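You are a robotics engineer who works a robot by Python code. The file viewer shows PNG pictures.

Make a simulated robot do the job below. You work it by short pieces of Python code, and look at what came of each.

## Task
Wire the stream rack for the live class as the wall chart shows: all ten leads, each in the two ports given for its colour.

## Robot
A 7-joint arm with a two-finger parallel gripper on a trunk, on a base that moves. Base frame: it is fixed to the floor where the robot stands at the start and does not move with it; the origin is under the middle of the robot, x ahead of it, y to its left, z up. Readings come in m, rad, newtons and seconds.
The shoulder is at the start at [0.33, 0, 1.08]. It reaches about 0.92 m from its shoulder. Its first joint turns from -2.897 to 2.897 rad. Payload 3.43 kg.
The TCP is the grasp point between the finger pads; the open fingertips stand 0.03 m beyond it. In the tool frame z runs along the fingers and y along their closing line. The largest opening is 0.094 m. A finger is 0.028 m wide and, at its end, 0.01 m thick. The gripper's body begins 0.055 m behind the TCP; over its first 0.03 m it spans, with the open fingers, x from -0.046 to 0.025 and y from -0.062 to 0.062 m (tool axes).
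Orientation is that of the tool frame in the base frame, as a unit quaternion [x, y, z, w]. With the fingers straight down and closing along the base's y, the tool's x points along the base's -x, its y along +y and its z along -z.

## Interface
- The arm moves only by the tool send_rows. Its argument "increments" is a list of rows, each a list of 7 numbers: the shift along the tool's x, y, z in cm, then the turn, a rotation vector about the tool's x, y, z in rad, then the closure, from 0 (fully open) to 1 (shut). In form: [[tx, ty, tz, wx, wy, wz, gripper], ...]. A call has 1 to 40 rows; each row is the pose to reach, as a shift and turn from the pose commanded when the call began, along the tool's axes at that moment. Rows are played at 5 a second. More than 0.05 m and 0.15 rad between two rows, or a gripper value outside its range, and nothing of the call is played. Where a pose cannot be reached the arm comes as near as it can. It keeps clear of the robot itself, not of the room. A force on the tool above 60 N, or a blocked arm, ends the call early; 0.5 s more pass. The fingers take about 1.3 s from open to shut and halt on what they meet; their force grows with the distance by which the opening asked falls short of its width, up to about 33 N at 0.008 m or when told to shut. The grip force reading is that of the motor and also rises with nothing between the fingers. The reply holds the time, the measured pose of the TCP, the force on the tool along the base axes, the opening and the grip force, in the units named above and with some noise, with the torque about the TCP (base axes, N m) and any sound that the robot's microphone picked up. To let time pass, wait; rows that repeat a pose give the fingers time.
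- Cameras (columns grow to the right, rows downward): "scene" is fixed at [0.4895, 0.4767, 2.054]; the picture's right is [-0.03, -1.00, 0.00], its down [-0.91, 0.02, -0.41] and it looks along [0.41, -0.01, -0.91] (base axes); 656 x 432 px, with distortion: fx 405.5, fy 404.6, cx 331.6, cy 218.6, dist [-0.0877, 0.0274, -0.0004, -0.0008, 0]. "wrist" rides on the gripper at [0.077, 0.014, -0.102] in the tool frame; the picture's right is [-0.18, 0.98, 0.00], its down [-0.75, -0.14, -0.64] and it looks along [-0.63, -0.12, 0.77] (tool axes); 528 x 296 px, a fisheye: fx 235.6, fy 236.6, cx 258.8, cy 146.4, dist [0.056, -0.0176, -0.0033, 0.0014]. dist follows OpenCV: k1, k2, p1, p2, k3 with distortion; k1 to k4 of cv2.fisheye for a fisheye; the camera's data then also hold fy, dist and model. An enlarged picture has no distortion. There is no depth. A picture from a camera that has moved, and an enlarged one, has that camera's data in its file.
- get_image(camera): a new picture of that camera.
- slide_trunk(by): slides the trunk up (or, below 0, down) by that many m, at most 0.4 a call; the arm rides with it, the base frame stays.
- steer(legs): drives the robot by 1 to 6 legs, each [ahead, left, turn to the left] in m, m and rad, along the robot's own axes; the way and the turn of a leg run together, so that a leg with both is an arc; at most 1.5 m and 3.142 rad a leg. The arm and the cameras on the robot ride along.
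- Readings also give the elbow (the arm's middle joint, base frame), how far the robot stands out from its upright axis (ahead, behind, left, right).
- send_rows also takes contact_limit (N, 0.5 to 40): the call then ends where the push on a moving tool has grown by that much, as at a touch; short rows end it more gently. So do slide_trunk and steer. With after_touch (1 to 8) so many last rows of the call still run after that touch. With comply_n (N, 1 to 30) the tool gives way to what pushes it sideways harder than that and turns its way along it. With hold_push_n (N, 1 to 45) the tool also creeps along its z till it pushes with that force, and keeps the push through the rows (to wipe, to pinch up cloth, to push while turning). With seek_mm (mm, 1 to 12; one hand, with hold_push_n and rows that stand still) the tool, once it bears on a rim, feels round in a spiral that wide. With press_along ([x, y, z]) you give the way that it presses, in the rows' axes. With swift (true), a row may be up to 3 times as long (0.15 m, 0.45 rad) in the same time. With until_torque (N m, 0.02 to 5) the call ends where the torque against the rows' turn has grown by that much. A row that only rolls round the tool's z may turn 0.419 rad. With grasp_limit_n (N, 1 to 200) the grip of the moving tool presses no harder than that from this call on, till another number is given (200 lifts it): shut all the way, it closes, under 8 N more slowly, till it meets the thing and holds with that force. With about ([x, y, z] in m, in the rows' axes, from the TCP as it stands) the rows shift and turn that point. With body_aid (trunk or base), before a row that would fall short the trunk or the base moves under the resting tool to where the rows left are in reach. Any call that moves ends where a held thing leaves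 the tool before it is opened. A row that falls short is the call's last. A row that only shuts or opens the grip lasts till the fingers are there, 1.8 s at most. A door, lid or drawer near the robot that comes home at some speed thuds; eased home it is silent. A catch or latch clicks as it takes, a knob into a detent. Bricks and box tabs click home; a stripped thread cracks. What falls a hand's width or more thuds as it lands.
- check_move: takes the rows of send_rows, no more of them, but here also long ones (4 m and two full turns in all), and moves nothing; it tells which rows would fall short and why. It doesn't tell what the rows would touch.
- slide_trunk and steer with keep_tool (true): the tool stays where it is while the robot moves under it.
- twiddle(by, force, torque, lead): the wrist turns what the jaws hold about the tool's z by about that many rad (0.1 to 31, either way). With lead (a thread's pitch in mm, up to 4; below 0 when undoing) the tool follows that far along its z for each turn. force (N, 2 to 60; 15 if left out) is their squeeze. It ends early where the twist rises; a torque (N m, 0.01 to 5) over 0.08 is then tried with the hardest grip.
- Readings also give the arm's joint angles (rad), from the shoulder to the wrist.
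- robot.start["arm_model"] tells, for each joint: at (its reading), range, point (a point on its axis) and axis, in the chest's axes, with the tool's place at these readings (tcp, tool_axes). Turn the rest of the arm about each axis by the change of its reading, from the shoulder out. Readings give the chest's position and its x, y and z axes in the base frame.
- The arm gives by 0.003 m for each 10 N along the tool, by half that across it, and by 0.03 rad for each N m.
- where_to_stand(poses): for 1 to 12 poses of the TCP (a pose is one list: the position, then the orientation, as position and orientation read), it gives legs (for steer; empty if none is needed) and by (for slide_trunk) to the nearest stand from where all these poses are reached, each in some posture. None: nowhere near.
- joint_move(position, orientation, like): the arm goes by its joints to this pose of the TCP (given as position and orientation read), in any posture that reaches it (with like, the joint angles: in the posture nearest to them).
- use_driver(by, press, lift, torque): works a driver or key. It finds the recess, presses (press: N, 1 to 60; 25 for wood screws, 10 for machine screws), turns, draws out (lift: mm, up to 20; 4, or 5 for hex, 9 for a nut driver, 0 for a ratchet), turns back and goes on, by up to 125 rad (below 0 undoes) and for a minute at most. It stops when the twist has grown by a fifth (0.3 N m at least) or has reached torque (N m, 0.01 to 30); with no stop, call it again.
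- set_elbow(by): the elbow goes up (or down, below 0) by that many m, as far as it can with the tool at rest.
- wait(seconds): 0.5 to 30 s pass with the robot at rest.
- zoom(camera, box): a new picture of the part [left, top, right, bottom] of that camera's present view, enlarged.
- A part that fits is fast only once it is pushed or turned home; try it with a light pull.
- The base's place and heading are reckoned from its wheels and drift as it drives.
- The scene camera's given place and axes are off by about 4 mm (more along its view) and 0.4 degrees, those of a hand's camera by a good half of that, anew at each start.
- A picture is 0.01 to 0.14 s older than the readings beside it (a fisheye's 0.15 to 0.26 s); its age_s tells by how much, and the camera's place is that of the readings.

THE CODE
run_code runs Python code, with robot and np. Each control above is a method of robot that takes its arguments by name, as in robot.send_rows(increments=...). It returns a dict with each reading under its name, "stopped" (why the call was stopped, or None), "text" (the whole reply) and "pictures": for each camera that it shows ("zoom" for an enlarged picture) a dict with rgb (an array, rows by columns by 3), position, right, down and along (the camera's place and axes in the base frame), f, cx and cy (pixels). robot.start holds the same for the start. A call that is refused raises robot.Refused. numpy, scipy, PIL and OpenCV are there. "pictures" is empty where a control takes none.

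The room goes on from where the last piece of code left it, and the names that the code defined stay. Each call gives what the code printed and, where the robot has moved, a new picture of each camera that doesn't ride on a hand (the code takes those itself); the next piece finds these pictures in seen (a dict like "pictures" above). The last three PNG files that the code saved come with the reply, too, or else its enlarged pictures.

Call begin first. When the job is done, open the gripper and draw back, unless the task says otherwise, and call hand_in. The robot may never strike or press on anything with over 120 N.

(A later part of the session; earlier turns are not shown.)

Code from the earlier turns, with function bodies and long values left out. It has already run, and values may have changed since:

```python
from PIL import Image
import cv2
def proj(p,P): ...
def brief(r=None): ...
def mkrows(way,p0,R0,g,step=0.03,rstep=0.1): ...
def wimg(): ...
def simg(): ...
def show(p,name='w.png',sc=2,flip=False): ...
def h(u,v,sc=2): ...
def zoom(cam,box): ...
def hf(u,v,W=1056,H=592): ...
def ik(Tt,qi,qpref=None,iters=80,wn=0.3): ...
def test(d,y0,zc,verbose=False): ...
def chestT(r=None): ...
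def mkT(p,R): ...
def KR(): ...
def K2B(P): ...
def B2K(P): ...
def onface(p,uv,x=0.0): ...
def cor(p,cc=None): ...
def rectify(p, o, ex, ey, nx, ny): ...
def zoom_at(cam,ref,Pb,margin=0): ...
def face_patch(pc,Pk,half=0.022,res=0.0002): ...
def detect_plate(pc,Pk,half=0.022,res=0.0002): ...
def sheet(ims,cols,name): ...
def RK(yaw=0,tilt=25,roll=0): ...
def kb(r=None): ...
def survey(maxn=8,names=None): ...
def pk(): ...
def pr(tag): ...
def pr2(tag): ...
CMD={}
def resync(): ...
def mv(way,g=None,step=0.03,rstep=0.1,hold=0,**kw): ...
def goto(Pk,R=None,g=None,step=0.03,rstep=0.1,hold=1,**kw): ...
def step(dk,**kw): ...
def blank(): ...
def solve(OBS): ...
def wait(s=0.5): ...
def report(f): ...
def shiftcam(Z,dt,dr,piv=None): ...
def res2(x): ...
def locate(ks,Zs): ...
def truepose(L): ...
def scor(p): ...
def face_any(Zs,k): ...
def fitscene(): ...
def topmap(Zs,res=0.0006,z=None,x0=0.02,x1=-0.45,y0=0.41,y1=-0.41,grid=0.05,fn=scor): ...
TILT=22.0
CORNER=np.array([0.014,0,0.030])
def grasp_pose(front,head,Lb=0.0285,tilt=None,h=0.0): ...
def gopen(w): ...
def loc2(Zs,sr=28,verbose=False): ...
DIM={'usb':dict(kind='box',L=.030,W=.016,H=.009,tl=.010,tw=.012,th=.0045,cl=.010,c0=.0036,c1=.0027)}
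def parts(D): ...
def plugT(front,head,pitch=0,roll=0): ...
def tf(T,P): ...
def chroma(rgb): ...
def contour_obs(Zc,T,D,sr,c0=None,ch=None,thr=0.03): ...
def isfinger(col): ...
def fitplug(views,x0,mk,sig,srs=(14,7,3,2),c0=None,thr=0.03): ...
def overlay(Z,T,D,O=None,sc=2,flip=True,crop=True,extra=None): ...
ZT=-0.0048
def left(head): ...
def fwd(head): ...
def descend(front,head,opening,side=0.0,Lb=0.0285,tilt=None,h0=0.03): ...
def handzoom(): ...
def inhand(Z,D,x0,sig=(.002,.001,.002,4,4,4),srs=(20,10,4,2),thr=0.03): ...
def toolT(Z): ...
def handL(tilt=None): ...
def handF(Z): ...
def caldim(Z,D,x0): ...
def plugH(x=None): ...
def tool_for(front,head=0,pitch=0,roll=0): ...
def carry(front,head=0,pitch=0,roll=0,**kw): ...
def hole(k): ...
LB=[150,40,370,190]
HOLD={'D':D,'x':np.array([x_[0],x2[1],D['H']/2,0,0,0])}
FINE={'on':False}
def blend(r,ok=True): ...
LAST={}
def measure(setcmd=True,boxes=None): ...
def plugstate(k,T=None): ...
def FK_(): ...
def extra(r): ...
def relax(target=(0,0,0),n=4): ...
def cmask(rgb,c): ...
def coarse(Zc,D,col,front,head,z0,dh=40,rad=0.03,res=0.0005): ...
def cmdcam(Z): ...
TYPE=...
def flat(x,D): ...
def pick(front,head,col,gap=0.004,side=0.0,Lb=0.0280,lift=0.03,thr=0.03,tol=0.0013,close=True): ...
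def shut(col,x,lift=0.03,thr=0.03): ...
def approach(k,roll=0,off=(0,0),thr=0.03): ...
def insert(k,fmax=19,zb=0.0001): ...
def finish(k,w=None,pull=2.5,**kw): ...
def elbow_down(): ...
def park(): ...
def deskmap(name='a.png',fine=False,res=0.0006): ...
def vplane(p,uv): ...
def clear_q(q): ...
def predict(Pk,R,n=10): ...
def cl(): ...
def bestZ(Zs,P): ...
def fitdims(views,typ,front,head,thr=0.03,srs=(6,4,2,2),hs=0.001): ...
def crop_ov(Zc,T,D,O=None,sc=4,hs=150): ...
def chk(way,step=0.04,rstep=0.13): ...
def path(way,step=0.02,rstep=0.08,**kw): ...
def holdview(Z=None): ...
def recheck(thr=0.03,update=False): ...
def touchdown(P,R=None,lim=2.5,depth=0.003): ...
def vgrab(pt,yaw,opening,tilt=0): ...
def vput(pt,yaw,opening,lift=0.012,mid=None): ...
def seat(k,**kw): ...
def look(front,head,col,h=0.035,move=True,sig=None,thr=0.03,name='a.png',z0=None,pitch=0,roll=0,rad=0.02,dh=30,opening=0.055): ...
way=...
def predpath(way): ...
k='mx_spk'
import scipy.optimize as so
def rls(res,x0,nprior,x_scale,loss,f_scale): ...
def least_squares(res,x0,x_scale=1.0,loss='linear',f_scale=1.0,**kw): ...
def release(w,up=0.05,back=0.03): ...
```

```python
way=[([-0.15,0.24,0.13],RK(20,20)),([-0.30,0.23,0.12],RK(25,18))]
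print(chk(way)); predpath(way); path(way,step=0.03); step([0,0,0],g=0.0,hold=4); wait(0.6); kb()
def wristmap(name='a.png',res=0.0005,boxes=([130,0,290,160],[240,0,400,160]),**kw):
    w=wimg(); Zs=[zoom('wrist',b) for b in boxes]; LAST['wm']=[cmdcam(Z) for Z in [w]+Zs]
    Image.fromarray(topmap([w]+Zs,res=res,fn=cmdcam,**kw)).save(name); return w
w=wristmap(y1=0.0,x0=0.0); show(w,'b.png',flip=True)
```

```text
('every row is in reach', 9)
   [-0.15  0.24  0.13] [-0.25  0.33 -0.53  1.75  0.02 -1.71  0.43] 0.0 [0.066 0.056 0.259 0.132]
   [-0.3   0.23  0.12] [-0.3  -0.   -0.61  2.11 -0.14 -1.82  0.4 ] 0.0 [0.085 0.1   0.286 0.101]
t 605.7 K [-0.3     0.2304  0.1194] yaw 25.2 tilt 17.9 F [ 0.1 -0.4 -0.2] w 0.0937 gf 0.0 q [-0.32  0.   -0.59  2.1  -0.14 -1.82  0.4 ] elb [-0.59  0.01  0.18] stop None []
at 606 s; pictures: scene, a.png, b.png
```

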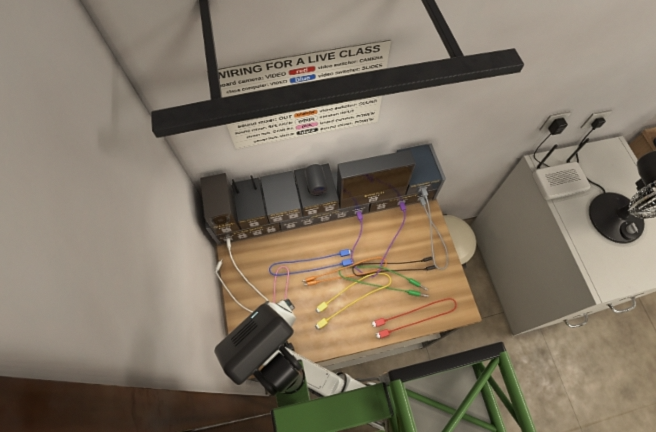

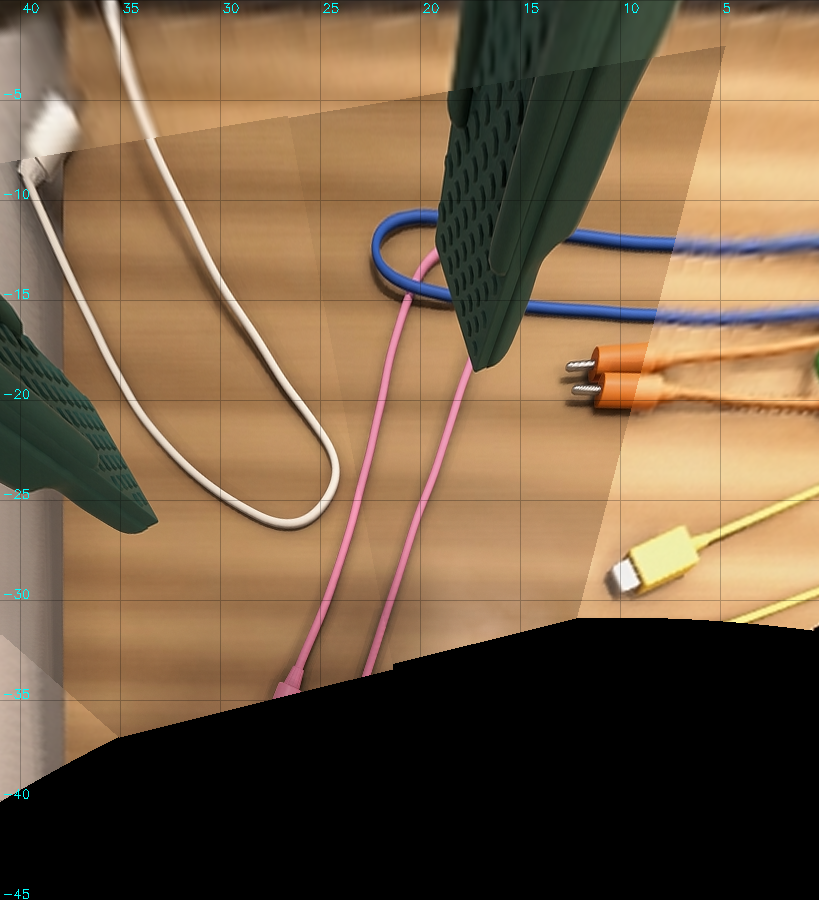

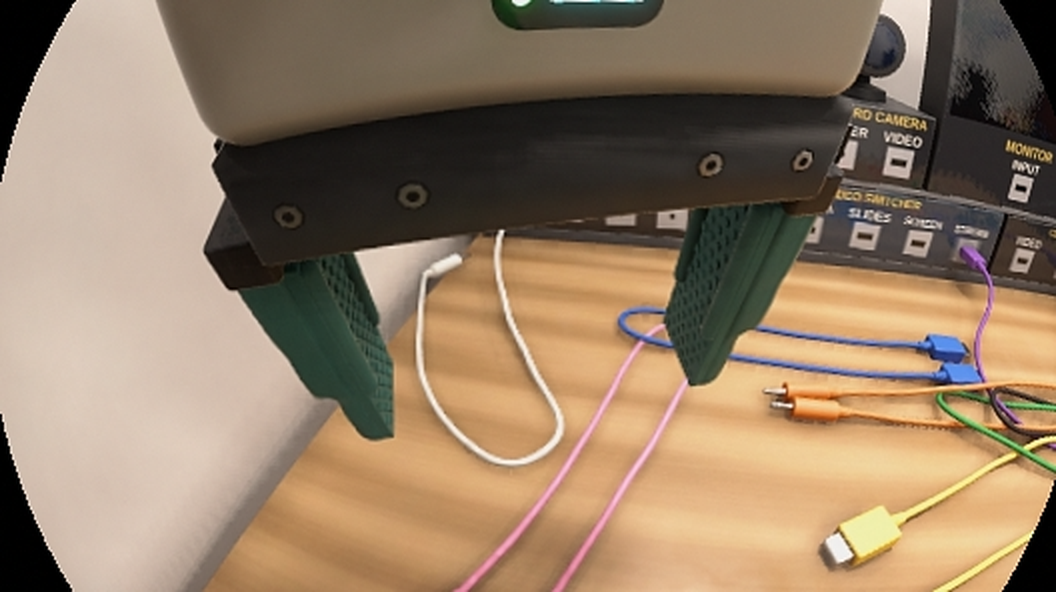

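```python
def cable_pose(pt,yaw,tilt=25,ahead=0.002):
    R=RK(yaw,tilt); C=np.array([pt[0],pt[1],ZT])-fwd(yaw)*ahead
    return C-KR().T@R@CORNER,R
P,R=cable_pose([-0.192,0.347],42,25)
way=[(P+[-0.02,-0.03,0.06],R),(P+[0,0,0.03],R),(P,R)]
predpath(way); print(chk(way))
step([0,0,0],g=gopen(0.03),hold=4)
path(way[:2]); wait(0.6); cl()
Zq=zoom('wrist',[190,20,330,160]); Zc=cmdcam(Zq)
im=Zq['rgb'].copy(); u=proj(Zc,K2B([-0.192,0.347,ZT+0.002]))[0]; cv2.circle(im,tuple(int(v) for v in u.round()),4,(255,0,0),1)
Image.fromarray(im[::-1,::-1]).resize((792,792),Image.LANCZOS).save('a.png')
```

```text
[-0.213  0.316  0.088] [-0.33  0.22 -0.6   1.75  0.04 -1.51  0.21] 0.0 [0.049 0.037 0.283 0.102]
   [-0.193  0.346  0.058] [-0.37  0.3  -0.61  1.56  0.06 -1.38  0.26] 0.0 [0.021 0.007 0.269 0.118]
   [-0.193  0.346  0.028] [-0.37  0.29 -0.62  1.48  0.06 -1.29  0.26] 0.0 [0.021 0.007 0.269 0.126]
('every row is in reach', 7)
clear wrist/body/elbow/elbow-z [0.02  0.006 0.268 0.127]
at 611 s; pictures: scene, a.png
```

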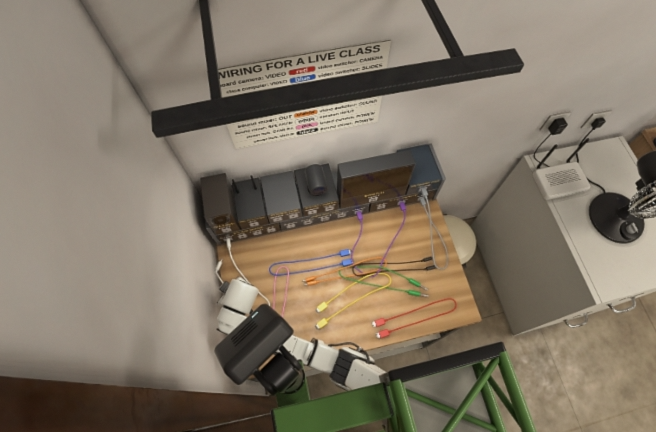

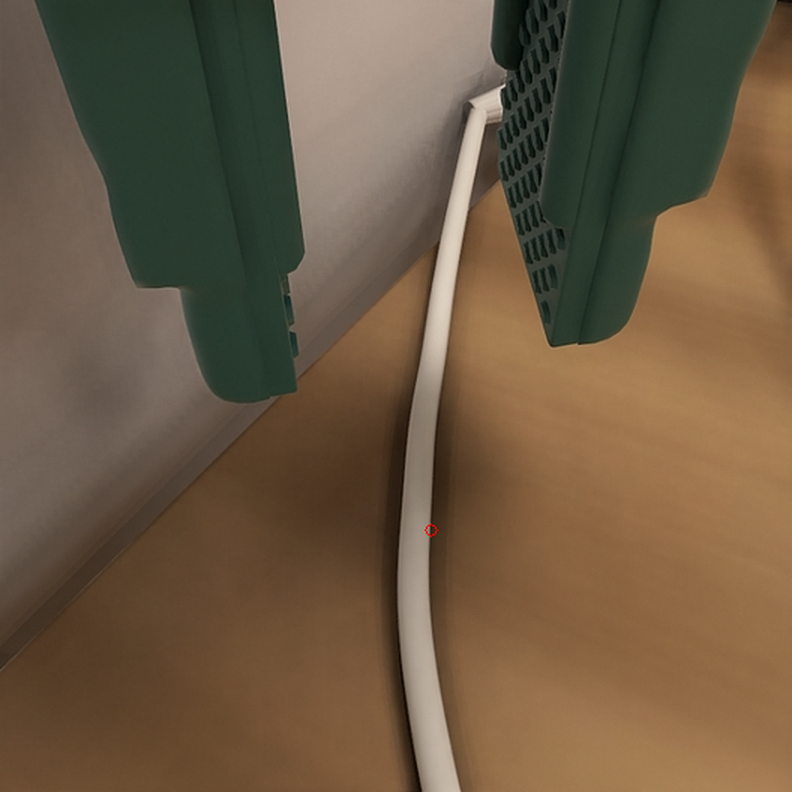

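```python
P=P+[0,-0.004,0]
touchdown(P,R); kb(); print((pk()-P).round(4))
step([0,0,0],g=1.0,hold=4); wait(0.5); kb()
p0=pk()
path([(p0+[-0.005,-0.01,0.02],R),(p0+[-0.04,-0.05,0.03],RK(45,25)),(np.array([-0.262,0.235,p0[2]+0.02]),RK(58,25))],step=0.01); wait(0.6); kb()
show(zoom('wrist',[150,20,370,200]),'a.png',1.5,True); show(zoom('scene',[200,220,330,340]),'b.png',1.5)
```

```text
t 614.7 K [-0.1933  0.3419  0.0281] yaw 42.0 tilt 24.9 F [-0.2 -0.4  1.6] w 0.0289 gf 0.1 q [-0.37  0.28 -0.61  1.48  0.05 -1.3   0.26] elb [-0.5   0.05  0.19] stop None []
[ 0.0002  0.0002 -0.0002]
t 616.8 K [-0.1933  0.3419  0.0281] yaw 42.0 tilt 24.9 F [-1.2  0.3  1.3] w 0.0018 gf 32.8 q [-0.37  0.28 -0.61  1.48  0.06 -1.3   0.26] elb [-0.5   0.05  0.19] stop None []
t 621.8 K [-0.2626  0.2358  0.0478] yaw 57.9 tilt 25.1 F [ 0.3 -0.1 -0.2] w 0.0018 gf 33.4 q [-0.2  -0.04 -0.5   1.93  0.11 -1.48 -0.3 ] elb [-0.6   0.    0.17] stop None []
at 622 s; pictures: scene, a.png, b.png
```

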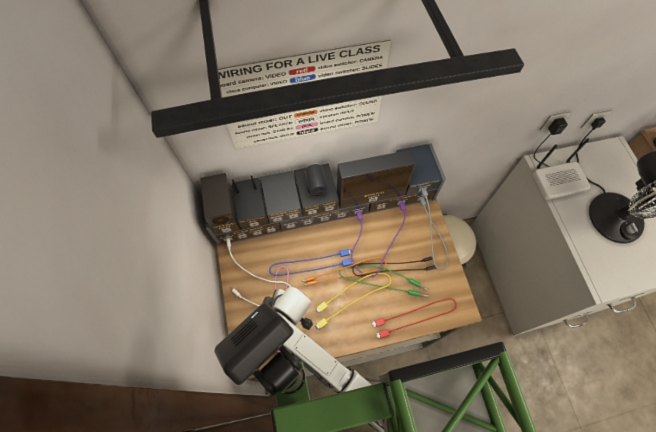

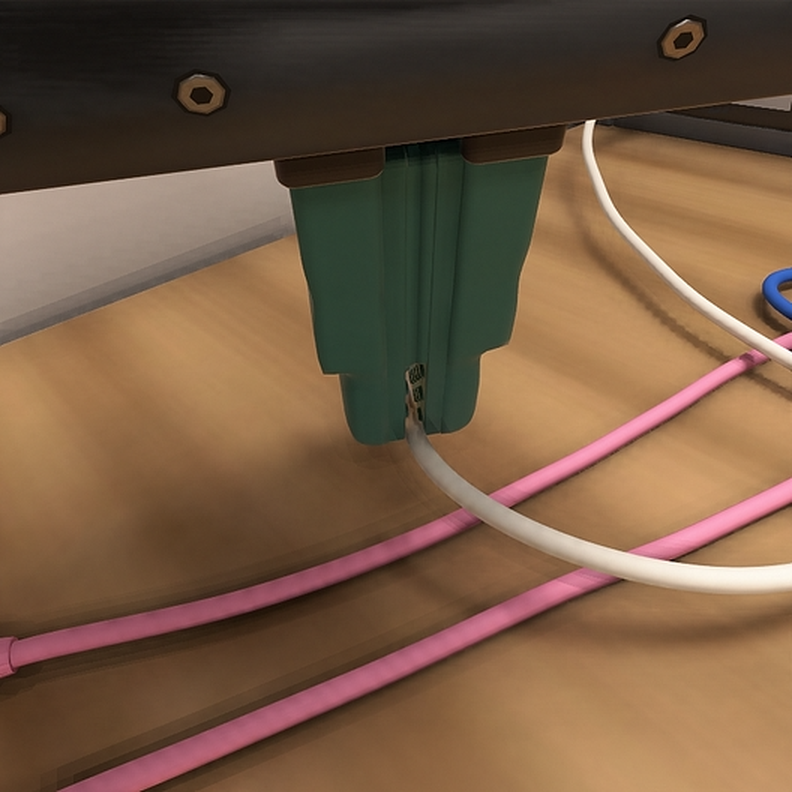

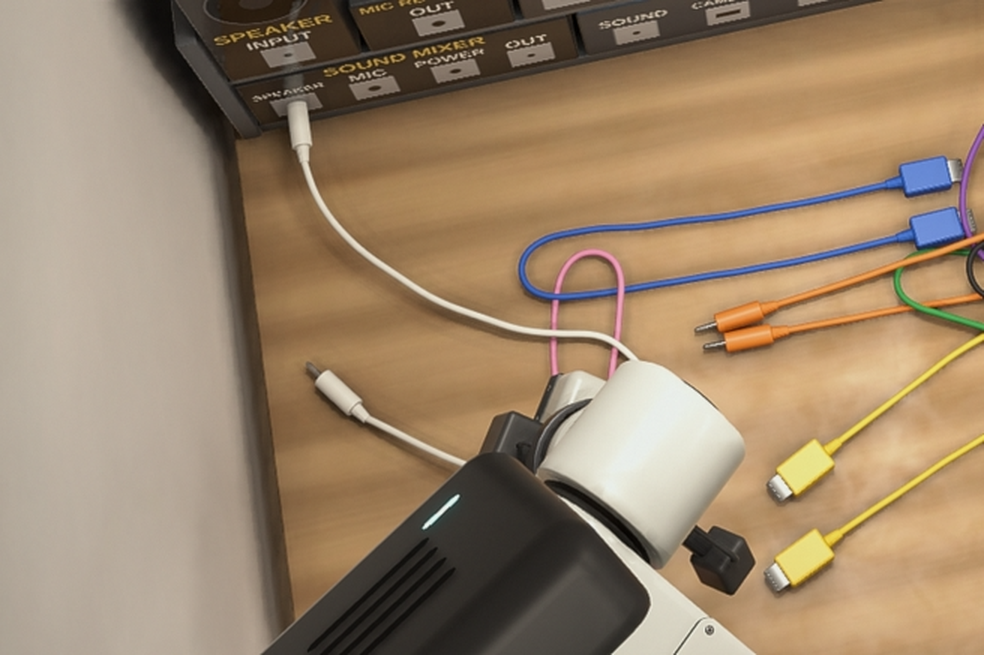

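```python
path([(np.array([-0.262,0.20,p0[2]+0.018]),RK(62,25)),(np.array([-0.262,0.20,p0[2]+0.008]),RK(62,25))],step=0.008)
step([0,0,0],g=gopen(0.02),hold=4); wait(0.5); step([0,0,0.05],step=0.01); wait(1.0); kb()
Zs=zoom('scene',[200,220,330,340]); Image.fromarray(topmap([Zs],res=0.0005,y1=0.05,x0=0.0,x1=-0.33)).save('a.png')
```

```text
t 628.7 K [-0.2618  0.2001  0.0862] yaw 62.2 tilt 25.3 F [-0.2 -0.1  0.1] w 0.0191 gf 0.1 q [-0.16 -0.04 -0.44  2.07  0.18 -1.64 -0.44] elb [-0.6  -0.    0.17] stop None []
at 629 s; pictures: scene, a.png
```

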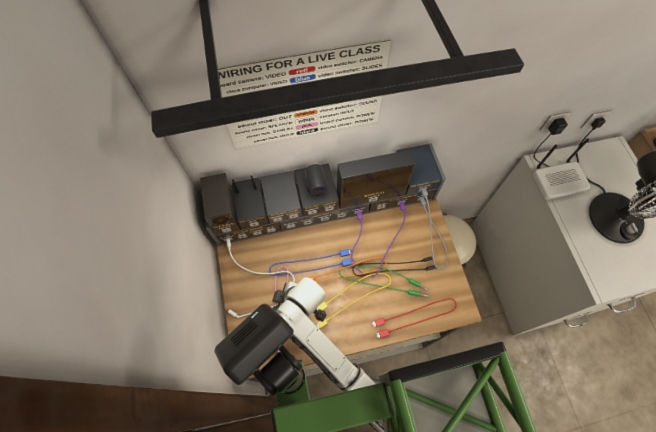

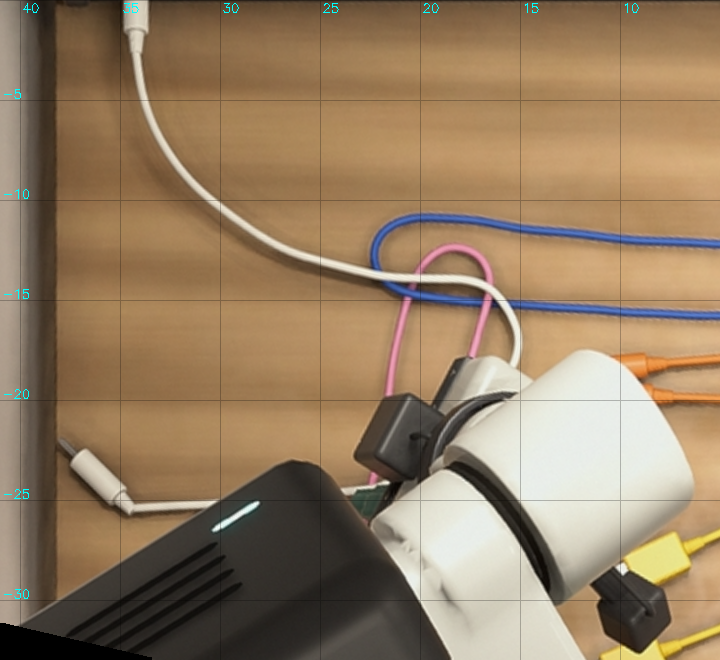

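```python
P,R=grasp_pose([-0.236,0.352],62,h=0.04); way=[(P,R),grasp_pose([-0.2315,0.3735],62)]
predpath(way); goto(P,R,g=gopen(0.045),step=0.02); cl()
xl=look([-0.228,0.372],45,'white',move=False)
```

```text
[-0.249  0.328  0.068] [-0.34  0.2  -0.59  1.76  0.16 -1.54 -0.12] 0.0 [0.049 0.039 0.285 0.101]
   [-0.244  0.35   0.028] [-0.37  0.23 -0.61  1.59  0.17 -1.4  -0.09] 0.0 [0.029 0.018 0.277 0.115]
clear wrist/body/elbow/elbow-z [0.047 0.038 0.284 0.115]
look score 0.89 front [-0.2273  0.3709] z-flat 0.0 mm head/pitch/roll [45.4 -0.7 -0. ] (138, 0.08, 1.0)
at 631 s; pictures: scene, a.png
```

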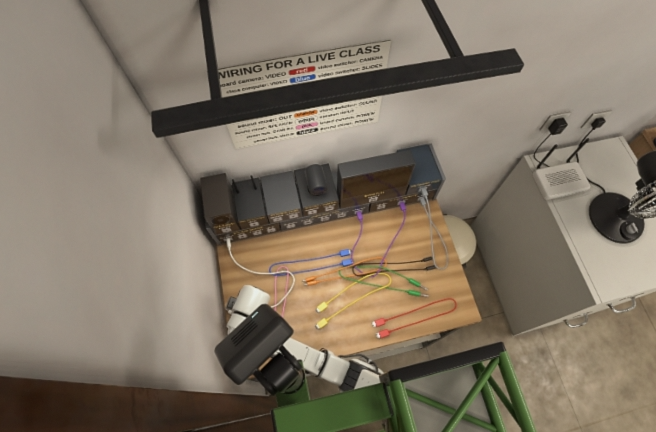

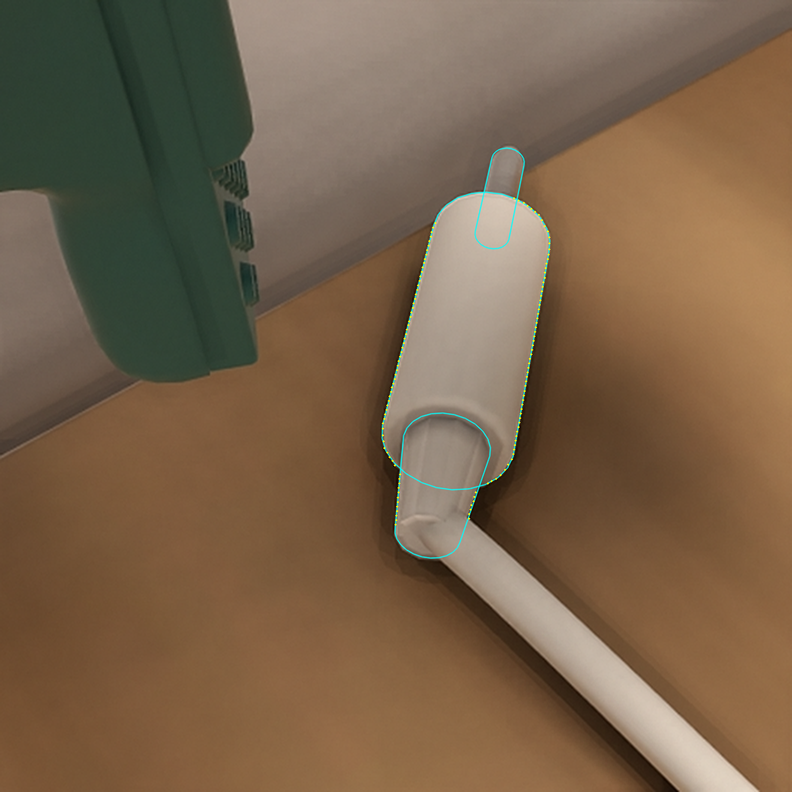

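```python
def pick_skew(front,head,yaw,col,opening,Lb=0.028,thr=0.03):
    D=DIM[TYPE[col]]; FINE['on']=False
    fr=np.array([front[0],front[1],0])-0.02*fwd(head)+0.02*fwd(yaw)
    descend(fr[:2],yaw,opening,Lb=Lb); cl()
    dh=head-yaw; x0=[Lb-0.02+0.02*np.cos(np.radians(dh)),0.02*np.sin(np.radians(dh)),D['H']/2,dh,0,0]
    Z=handzoom(); x,q,im=inhand(Z,D,x0,sig=(.003,.002,.00003,4,1.0,3 if D['kind']=='box' else .05),thr=thr); print('astride',(x[:3]*1000).round(1),x[3:].round(1),q)
    x[0]+=0.02*(1-np.cos(np.radians(x[3]))); LAST['pre']=(Z,x)
    return x,im
x,im=pick_skew(xl[:2],xl[3],60,'white',0.026)
if abs(x[0]-0.028)<0.002: sheet([im,shut('white',x)],2,'a.png')
else: Image.fromarray(im).save('a.png')
```

```text
t 635.8 K [-0.2443  0.352   0.0267] yaw 59.9 tilt 21.9 F [-0.5 -0.1  1.1] w 0.0253 gf 0.5 q [-0.39  0.23 -0.6   1.59  0.15 -1.39 -0.04] elb [-0.52  0.05  0.19] stop None []
above touch height by [ 0.0001  0.0008 -0.0016]
clear wrist/body/elbow/elbow-z [0.025 0.013 0.275 0.118]
astride [27.2 -5.1  6. ] [-14.8  -0.1   0. ] (126, 0.19, 1.0)
t 638.0 K [-0.2443  0.3521  0.0267] yaw 59.9 tilt 21.9 F [-0.8  0.   1. ] w 0.0105 gf 32.7 q [-0.39  0.23 -0.6   1.59  0.15 -1.39 -0.04] elb [-0.52  0.04  0.19] stop None []
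t 639.9 K [-0.2432  0.3518  0.0576] yaw 59.9 tilt 21.9 F [ 0.  -0.3 -0.1] w 0.0105 gf 32.6 q [-0.39  0.24 -0.6   1.66  0.15 -1.48 -0.04] elb [-0.51  0.04  0.19] stop None []
held [28.3 -0.5  6. ] [ 0.5 -1.  -0. ] (34, 0.21, 0.79)
at 640 s; pictures: scene, a.png
```

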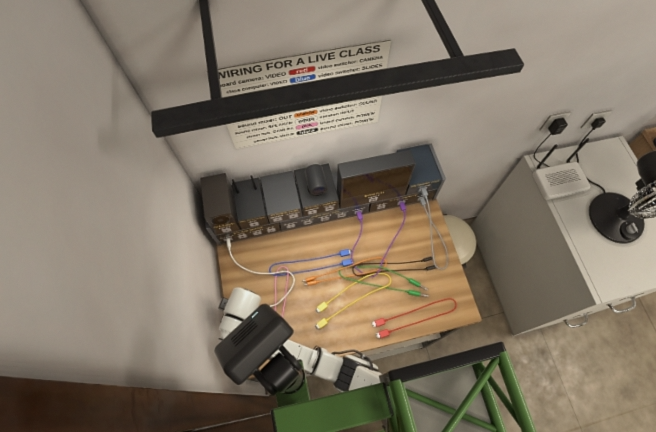

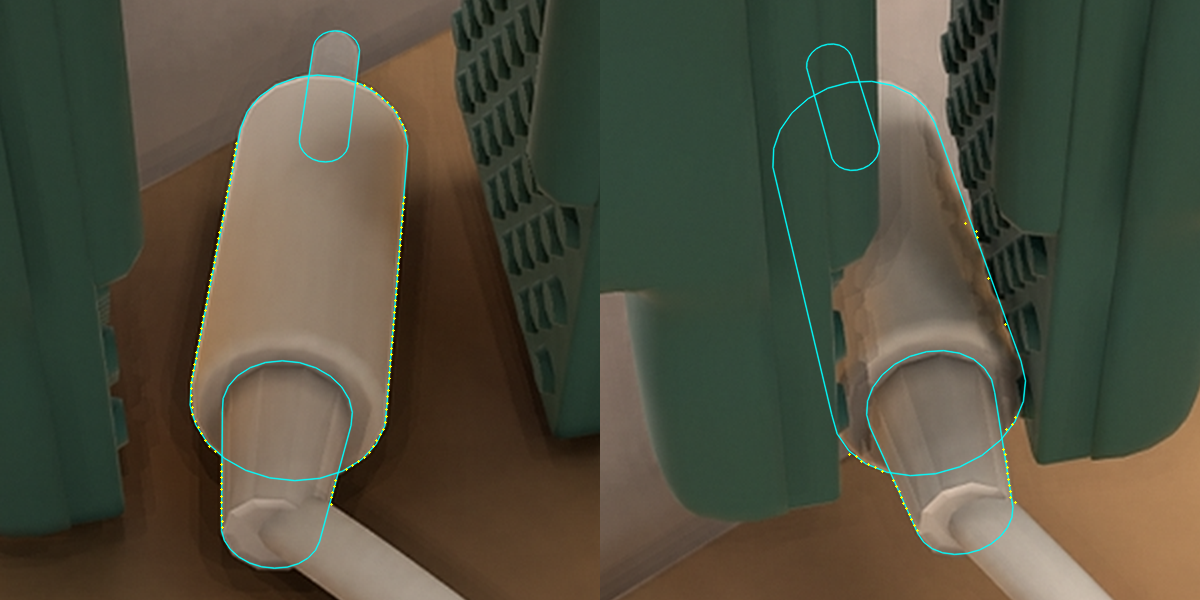

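```python
way=[tool_for([-0.21,0.34,0.15],55,20),tool_for([-0.17,0.33,0.33],35,40,5),tool_for([-0.21,0.335,0.24],25,25,12),tool_for([-0.08,0.325,0.13],0,0,20)]
predpath(way); c=chk(way); print(c)
if 'every' in c[0]:
    path(way,step=0.012); wait(0.5); cl(); show(zoom('wrist',[130,0,390,200]),'b.png',1.5,True)
    k='spk_in'; approach(k,roll=20); cl()
```

```text
[-0.23   0.312  0.166] [-0.3   0.1  -0.53  2.06  0.13 -1.41 -0.1 ] 0.0 [0.036 0.02  0.279 0.106]
   [-0.2    0.307  0.334] [-0.35  0.22 -0.53  2.27 -0.09 -1.39  0.27] 0.0 [0.107 0.066 0.282 0.107]
   [-0.24   0.315  0.253] [-0.42  0.14 -0.55  2.2  -0.14 -1.51  0.49] 0.0 [0.086 0.051 0.282 0.11 ]
   [-0.107  0.316  0.156] [-0.4   0.45 -0.4   1.61  0.12 -1.5   0.89] 0.0 [0.049 0.038 0.252 0.113]
('every row is in reach', 16)
clear wrist/body/elbow/elbow-z [0.048 0.037 0.249 0.152]
  tip-hole mm [-13.86  -0.52   0.33] gap 26.86 head/pitch/roll [ 0.2  0.1 20. ] fix (21, ['mic_out', 'mx_mic', 'mx_pow', 'mx_spk']) 0.013 F [-0.2  0.3  0.2]
  in hand [28.6 -0.6  6. ] [ 0.4 -0.2  0. ] (30, 0.16, 0.93)
  tip-hole mm [-3.17  0.18  0.27] gap 16.17 head/pitch/roll [-0.3  0.1 20. ] fix (22, ['mic_out', 'mx_mic', 'mx_pow', 'mx_spk']) 0.015 F [-0.1 -0.   0. ]
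  tip-hole mm [-0.9   0.06 -0.39] gap 13.90 head/pitch/roll [ 0.2 -0.4 20.1] fix (20, ['mic_out', 'mx_mic', 'mx_pow', 'mx_spk']) 0.011 F [-0.1  0.1 -0.2]
  tip-hole mm [-2.29  0.04 -0.13] gap 15.29 head/pitch/roll [-0.3  0.  19.9] fix (22, ['mic_out', 'mx_mic', 'mx_pow', 'mx_spk']) 0.016 F [-0.2 -0.1  0.3]
clear wrist/body/elbow/elbow-z [0.045 0.037 0.237 0.181]
at 657 s; pictures: scene, b.png, a.png
```

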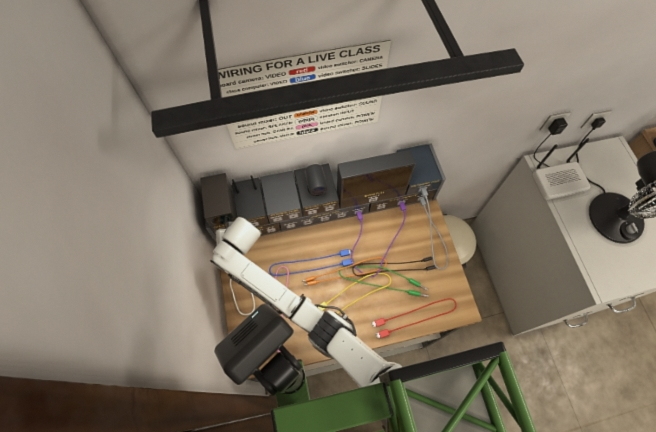

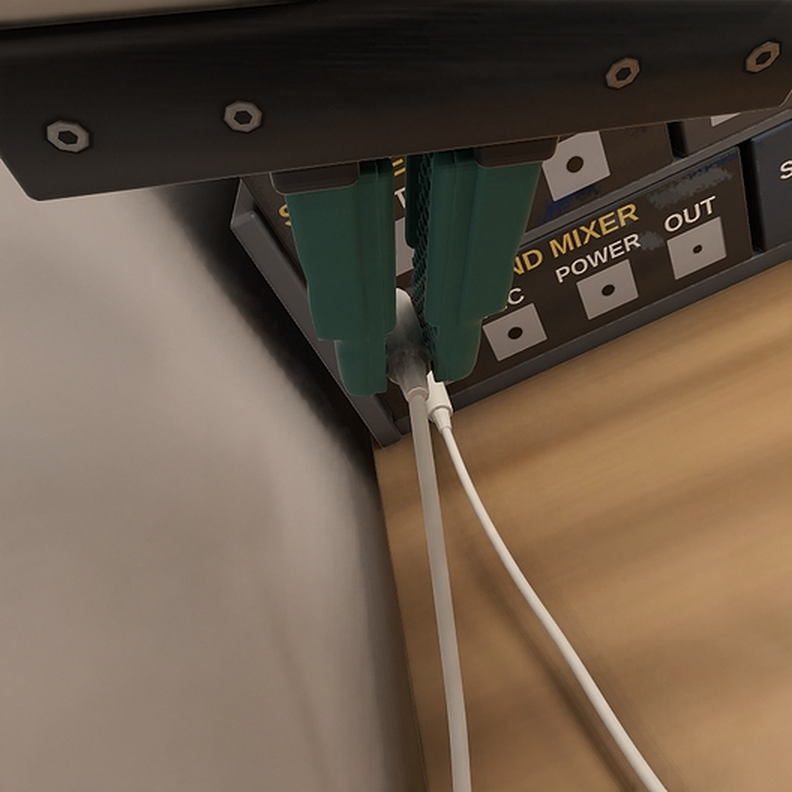

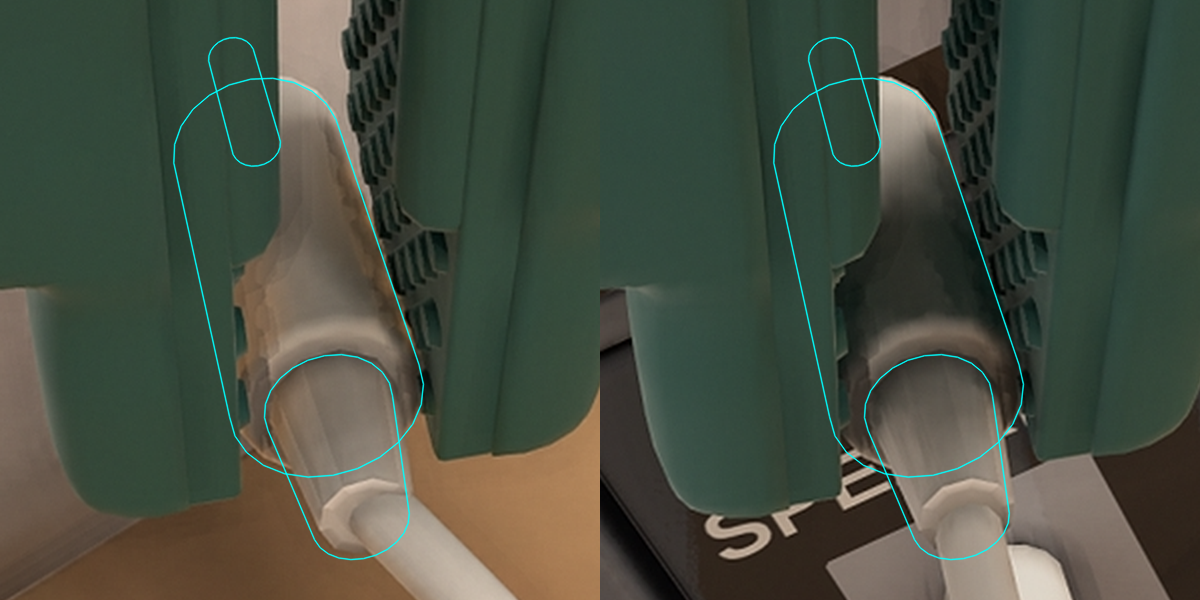

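```python
if seat(k):
    goto([-0.12,0.2,0.18],RK(0,25)); park(); deskmap()
```

```text
tip-hole mm [7.15 0.01 0.16] gap 5.85 head/pitch/roll [-0.  0. 20.] fix (21, ['mic_out', 'mx_mic', 'mx_pow', 'mx_spk']) 0.013 F [-5.9  0.6  1.9]
  log [[0.1, 0.1, -0.1], [-0.9, 0.3, 1.1], [-2.2, 0.4, 1.4], [-3.8, 0.6, 1.7], [-3.0, 1.1, 1.6], [-4.2, 0.5, 1.6], [-5.6, 0.6, 1.8], [-7.6, 0.6, 2.2], [-10.0, -1.1, 3.2], [-11.9, -1.8, 3.8], [-9.2, -0.8, 2.8], ([-10.1, -0.8, 2.8], ['heard: snap']), [-12.6, -2.0, 3.2], [-14.8, -2.1, 3.4], [-19.9, -2.2, 4.9]]
  tip-hole mm [13.26  0.31 -0.22] gap -0.26 head/pitch/roll [ 0.2 -0.8 19.9] fix (20, ['mic_out', 'mx_mic', 'mx_pow', 'mx_spk']) 0.014 F [-20.2  -2.1   5.3]
  in hand [28.3 -0.4  6. ] [ 0.5 -0.3 -0. ] (30, 0.19, 0.97)
(['heard: snap'], np.float64(0.00025534304731561486))
  relaxed [-1.3  0.2 -2. ] []
  relaxed [ 1.7 -0.2  0.2] []
  tip-hole mm [13.18  0.22 -0.06] gap -0.18 head/pitch/roll [-0.3  0.3 20. ] fix (20, ['mic_out', 'mx_mic', 'mx_pow', 'mx_spk']) 0.01 F [ 2.6 -0.3  0.4]
  relaxed [-0.4  0.1 -0.8] []
t 682.3 K [-0.0256  0.3159  0.1259] yaw -0.1 tilt 29.3 F [ 0.1 -0.2  0.1] w 0.0217 gf 0.0 q [-0.39  0.62 -0.36  1.22  0.19 -1.3   0.81] elb [-0.4   0.09  0.26] stop None []
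t 684.9 K [-0.0559  0.3005  0.173 ] yaw -0.1 tilt 29.3 F [ 0.  -0.   0.1] w 0.0217 gf 0.1 q [-0.38  0.56 -0.34  1.48  0.17 -1.49  0.82] elb [-0.41  0.07  0.25] stop None []
at 691 s; pictures: scene, b.png, a.png
```

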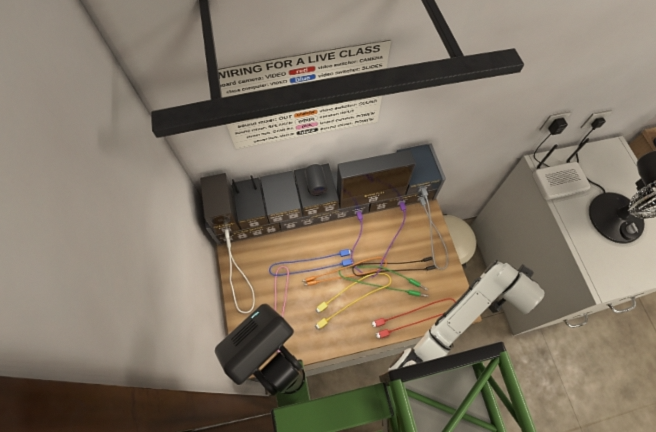

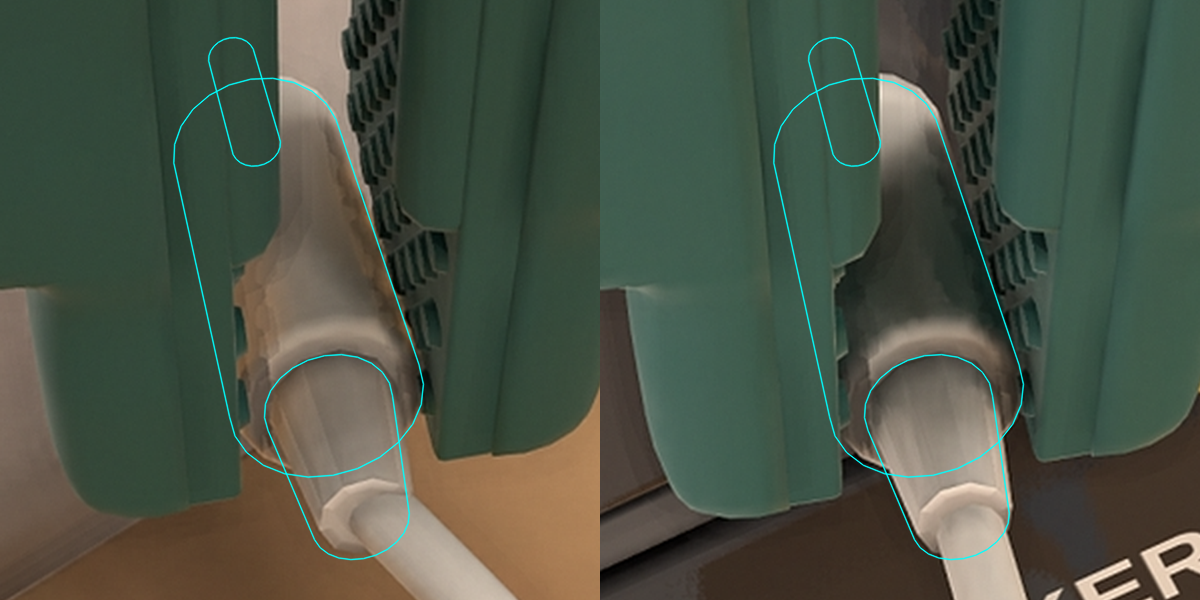

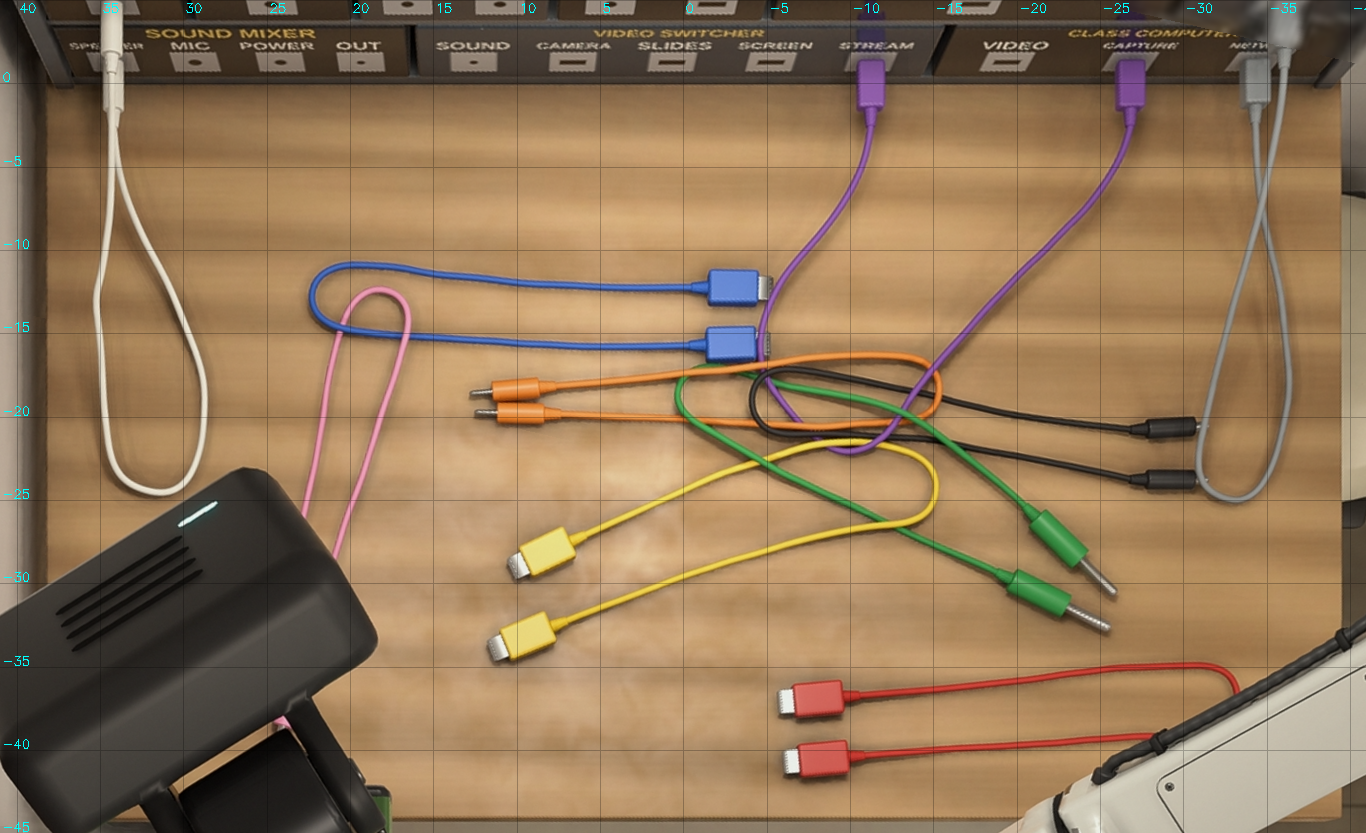

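```python
goto([-0.2,-0.12,0.14],RK(-75,TILT),step=0.04,rstep=0.13,g=gopen(0.04))
xl=look([-0.1235,-0.0445],-92,'blue',rad=0.012,name='b.png')
x_,q,mk,O=fitdims([LAST['look'],bestZ(LAST['map'][1:],[-0.123,-0.03,0])],'hdmi',xl[:2],xl[3]); print(x_,q)
DIM['hdmi'].update(H=x_[5])
pick(x_[:2],x_[2],'blue',gap=0.004,side=0.002,close=False)
Z,x=LAST['pre']; D=DIM['hdmi']
x_,q,d,im=caldim(Z,D,[x[0],x[1],x[3]]); print(x_,q)
```

```text
look score 0.89 front [-0.1251 -0.0419] z-flat -0.2 mm head/pitch/roll [-91.8  -0.3  -2.9] (192, 0.61, 0.73)
[ -0.1251  -0.0418 -91.6661   0.0299   0.0195   0.0109   0.004    0.0027   0.0018  -0.0021] (237, 0.33, 0.88)
t 700.0 K [-0.1224 -0.0159  0.0271] yaw -91.4 tilt 21.7 F [-1.1 -0.2  1.6] w 0.0277 gf 0.0 q [-0.18  0.37 -0.15  1.28 -0.3  -1.76  1.87] elb [-0.45  0.02  0.21] stop None []
above touch height by [-0.     -0.0004 -0.0012]
astride [28.6 -0.2  5.5] [0.2 0.1 0. ] (202, 0.12, 0.97)
[ 0.0285 -0.0002  0.2532  0.0299  0.0199  0.011   0.01    0.004   0.0028  0.0018] (201, 0.09, 0.96)
at 700 s; pictures: scene, b.png, a.png
```

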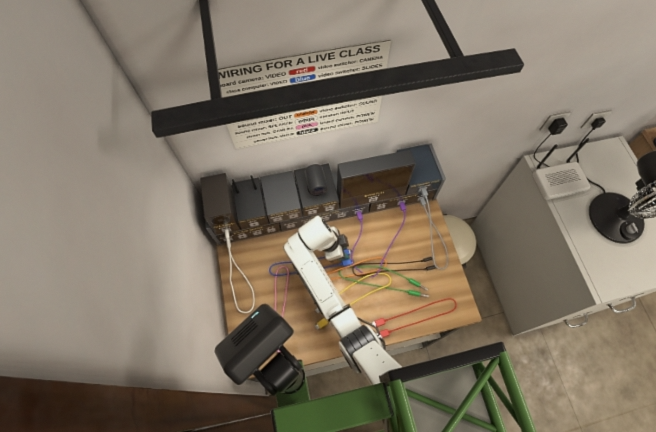

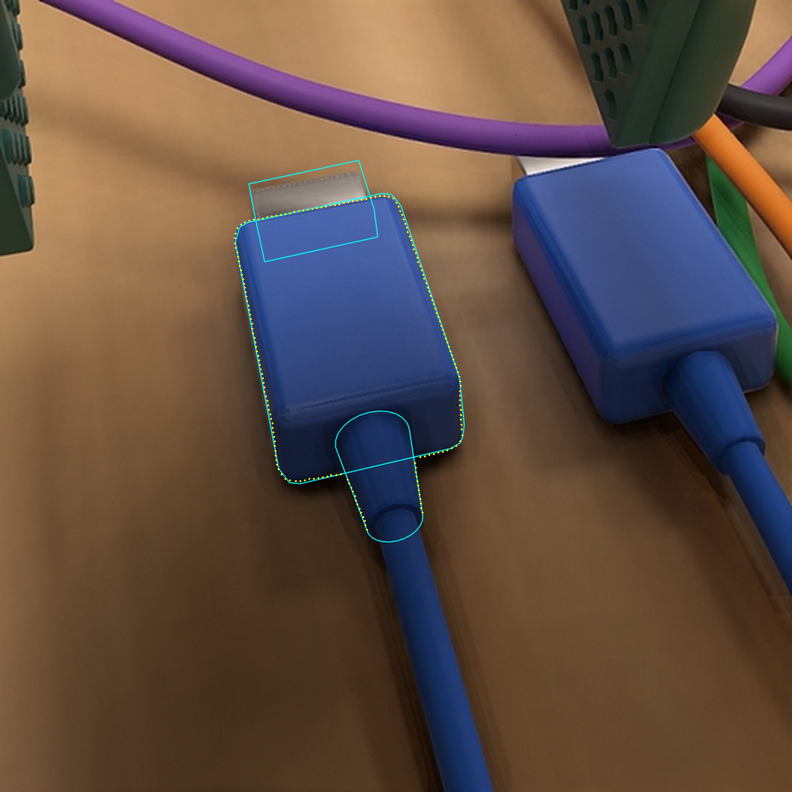

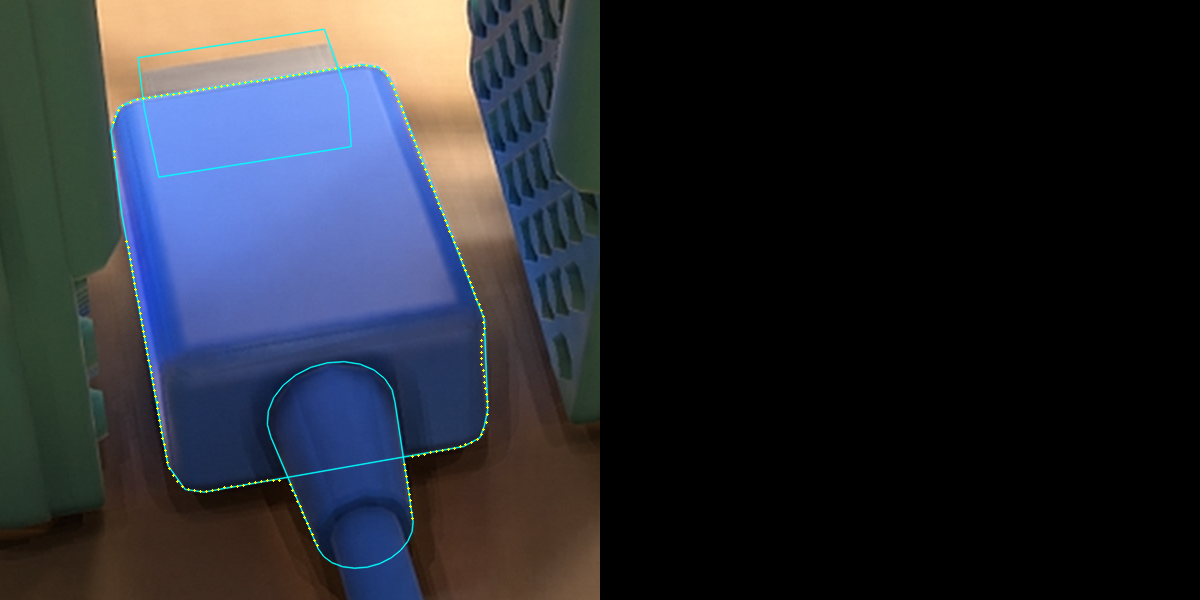

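```python
DIM['hdmi']=dict(d,L=.030,W=.020,H=.011,b=.0019)
def shut(col,x,lift=0.03,thr=0.03,back=0.0):
    D=DIM[TYPE[col]]
    step([0,0,0],g=1.0,hold=3); wait(0.6); kb()
    f=KR().T@CMD['R']@handL()[:3,0]
    if back: step(-f*back+[0,0,0.003],step=0.005,hold=0)
    step([0,0,lift],step=0.01); wait(0.6); kb()
    Z=handzoom(); x2,q,im=inhand(Z,D,[x[0],-0.0005,D['H']/2,0,0,0],sig=(.001,.0007,.00003,.5,1.0,.3),srs=(12,6,3,2),thr=thr)
    print('held',(x2[:3]*1000).round(1),x2[3:].round(1),q); LAST['held']=(Z,x2)
    HOLD['D']=D; HOLD['x']=np.array([x2[0],x2[1],D['H']/2,0,0,0]); HOLD['col']=col
    return im
im=shut('blue',x,back=0.008); Image.fromarray(im).save('c.png')
carry([-0.07,-0.015,0.04],-50,step=0.012,rstep=0.07)
k='sw_sli'; approach(k)
```

```text
t 702.0 K [-0.1225 -0.0156  0.0289] yaw -91.6 tilt 21.7 F [ 0.6 -0.2  1. ] w 0.019 gf 33.4 q [-0.18  0.37 -0.15  1.28 -0.31 -1.76  1.87] elb [-0.45  0.02  0.21] stop None []
t 704.6 K [-0.1221 -0.008   0.0604] yaw -91.5 tilt 21.7 F [ 0.3 -0.2 -0.7] w 0.019 gf 33.4 q [-0.2   0.38 -0.15  1.36 -0.31 -1.86  1.85] elb [-0.45  0.02  0.21] stop None []
held [28.2 -0.7  5.5] [-0.   0.1 -0. ] (117, 0.24, 0.88)
  tip-hole mm [-13.78  -0.13   0.1 ] gap 22.78 head/pitch/roll [-0.2  0.1 -0. ] fix (18, ['sw_cam', 'sw_scr', 'sw_sli', 'sw_str']) 0.012 F [ 0.3 -0.1 -0.1]
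  in hand [28.2 -0.8  5.5] [-0.3  0.2 -0.1] (130, 0.22, 0.89)
  tip-hole mm [-3.46 -0.38 -0.05] gap 12.46 head/pitch/roll [ 0.2  0.1 -0. ] fix (18, ['sw_cam', 'sw_scr', 'sw_sli', 'sw_str']) 0.014 F [-0.3 -0.1 -0.3]
  tip-hole mm [-1.34  0.48  0.11] gap 10.34 head/pitch/roll [-0.3  0.1 -0. ] fix (18, ['sw_cam', 'sw_scr', 'sw_sli']) 0.015 F [ 0.2  0.4 -0.4]
  tip-hole mm [-1.46 -0.3  -0.58] gap 10.46 head/pitch/roll [ 0.2 -0.4  0.1] fix (17, ['sw_cam', 'sw_scr', 'sw_sli']) 0.018 F [ 0.1  0.3 -0.5]
  tip-hole mm [-1.31 -0.21  0.14] gap 10.31 head/pitch/roll [ 0.2  0.1 -0. ] fix (18, ['sw_cam', 'sw_scr', 'sw_sli']) 0.015 F [ 0.3  0.1 -0.3]
at 715 s; pictures: scene, c.png, a.png
```

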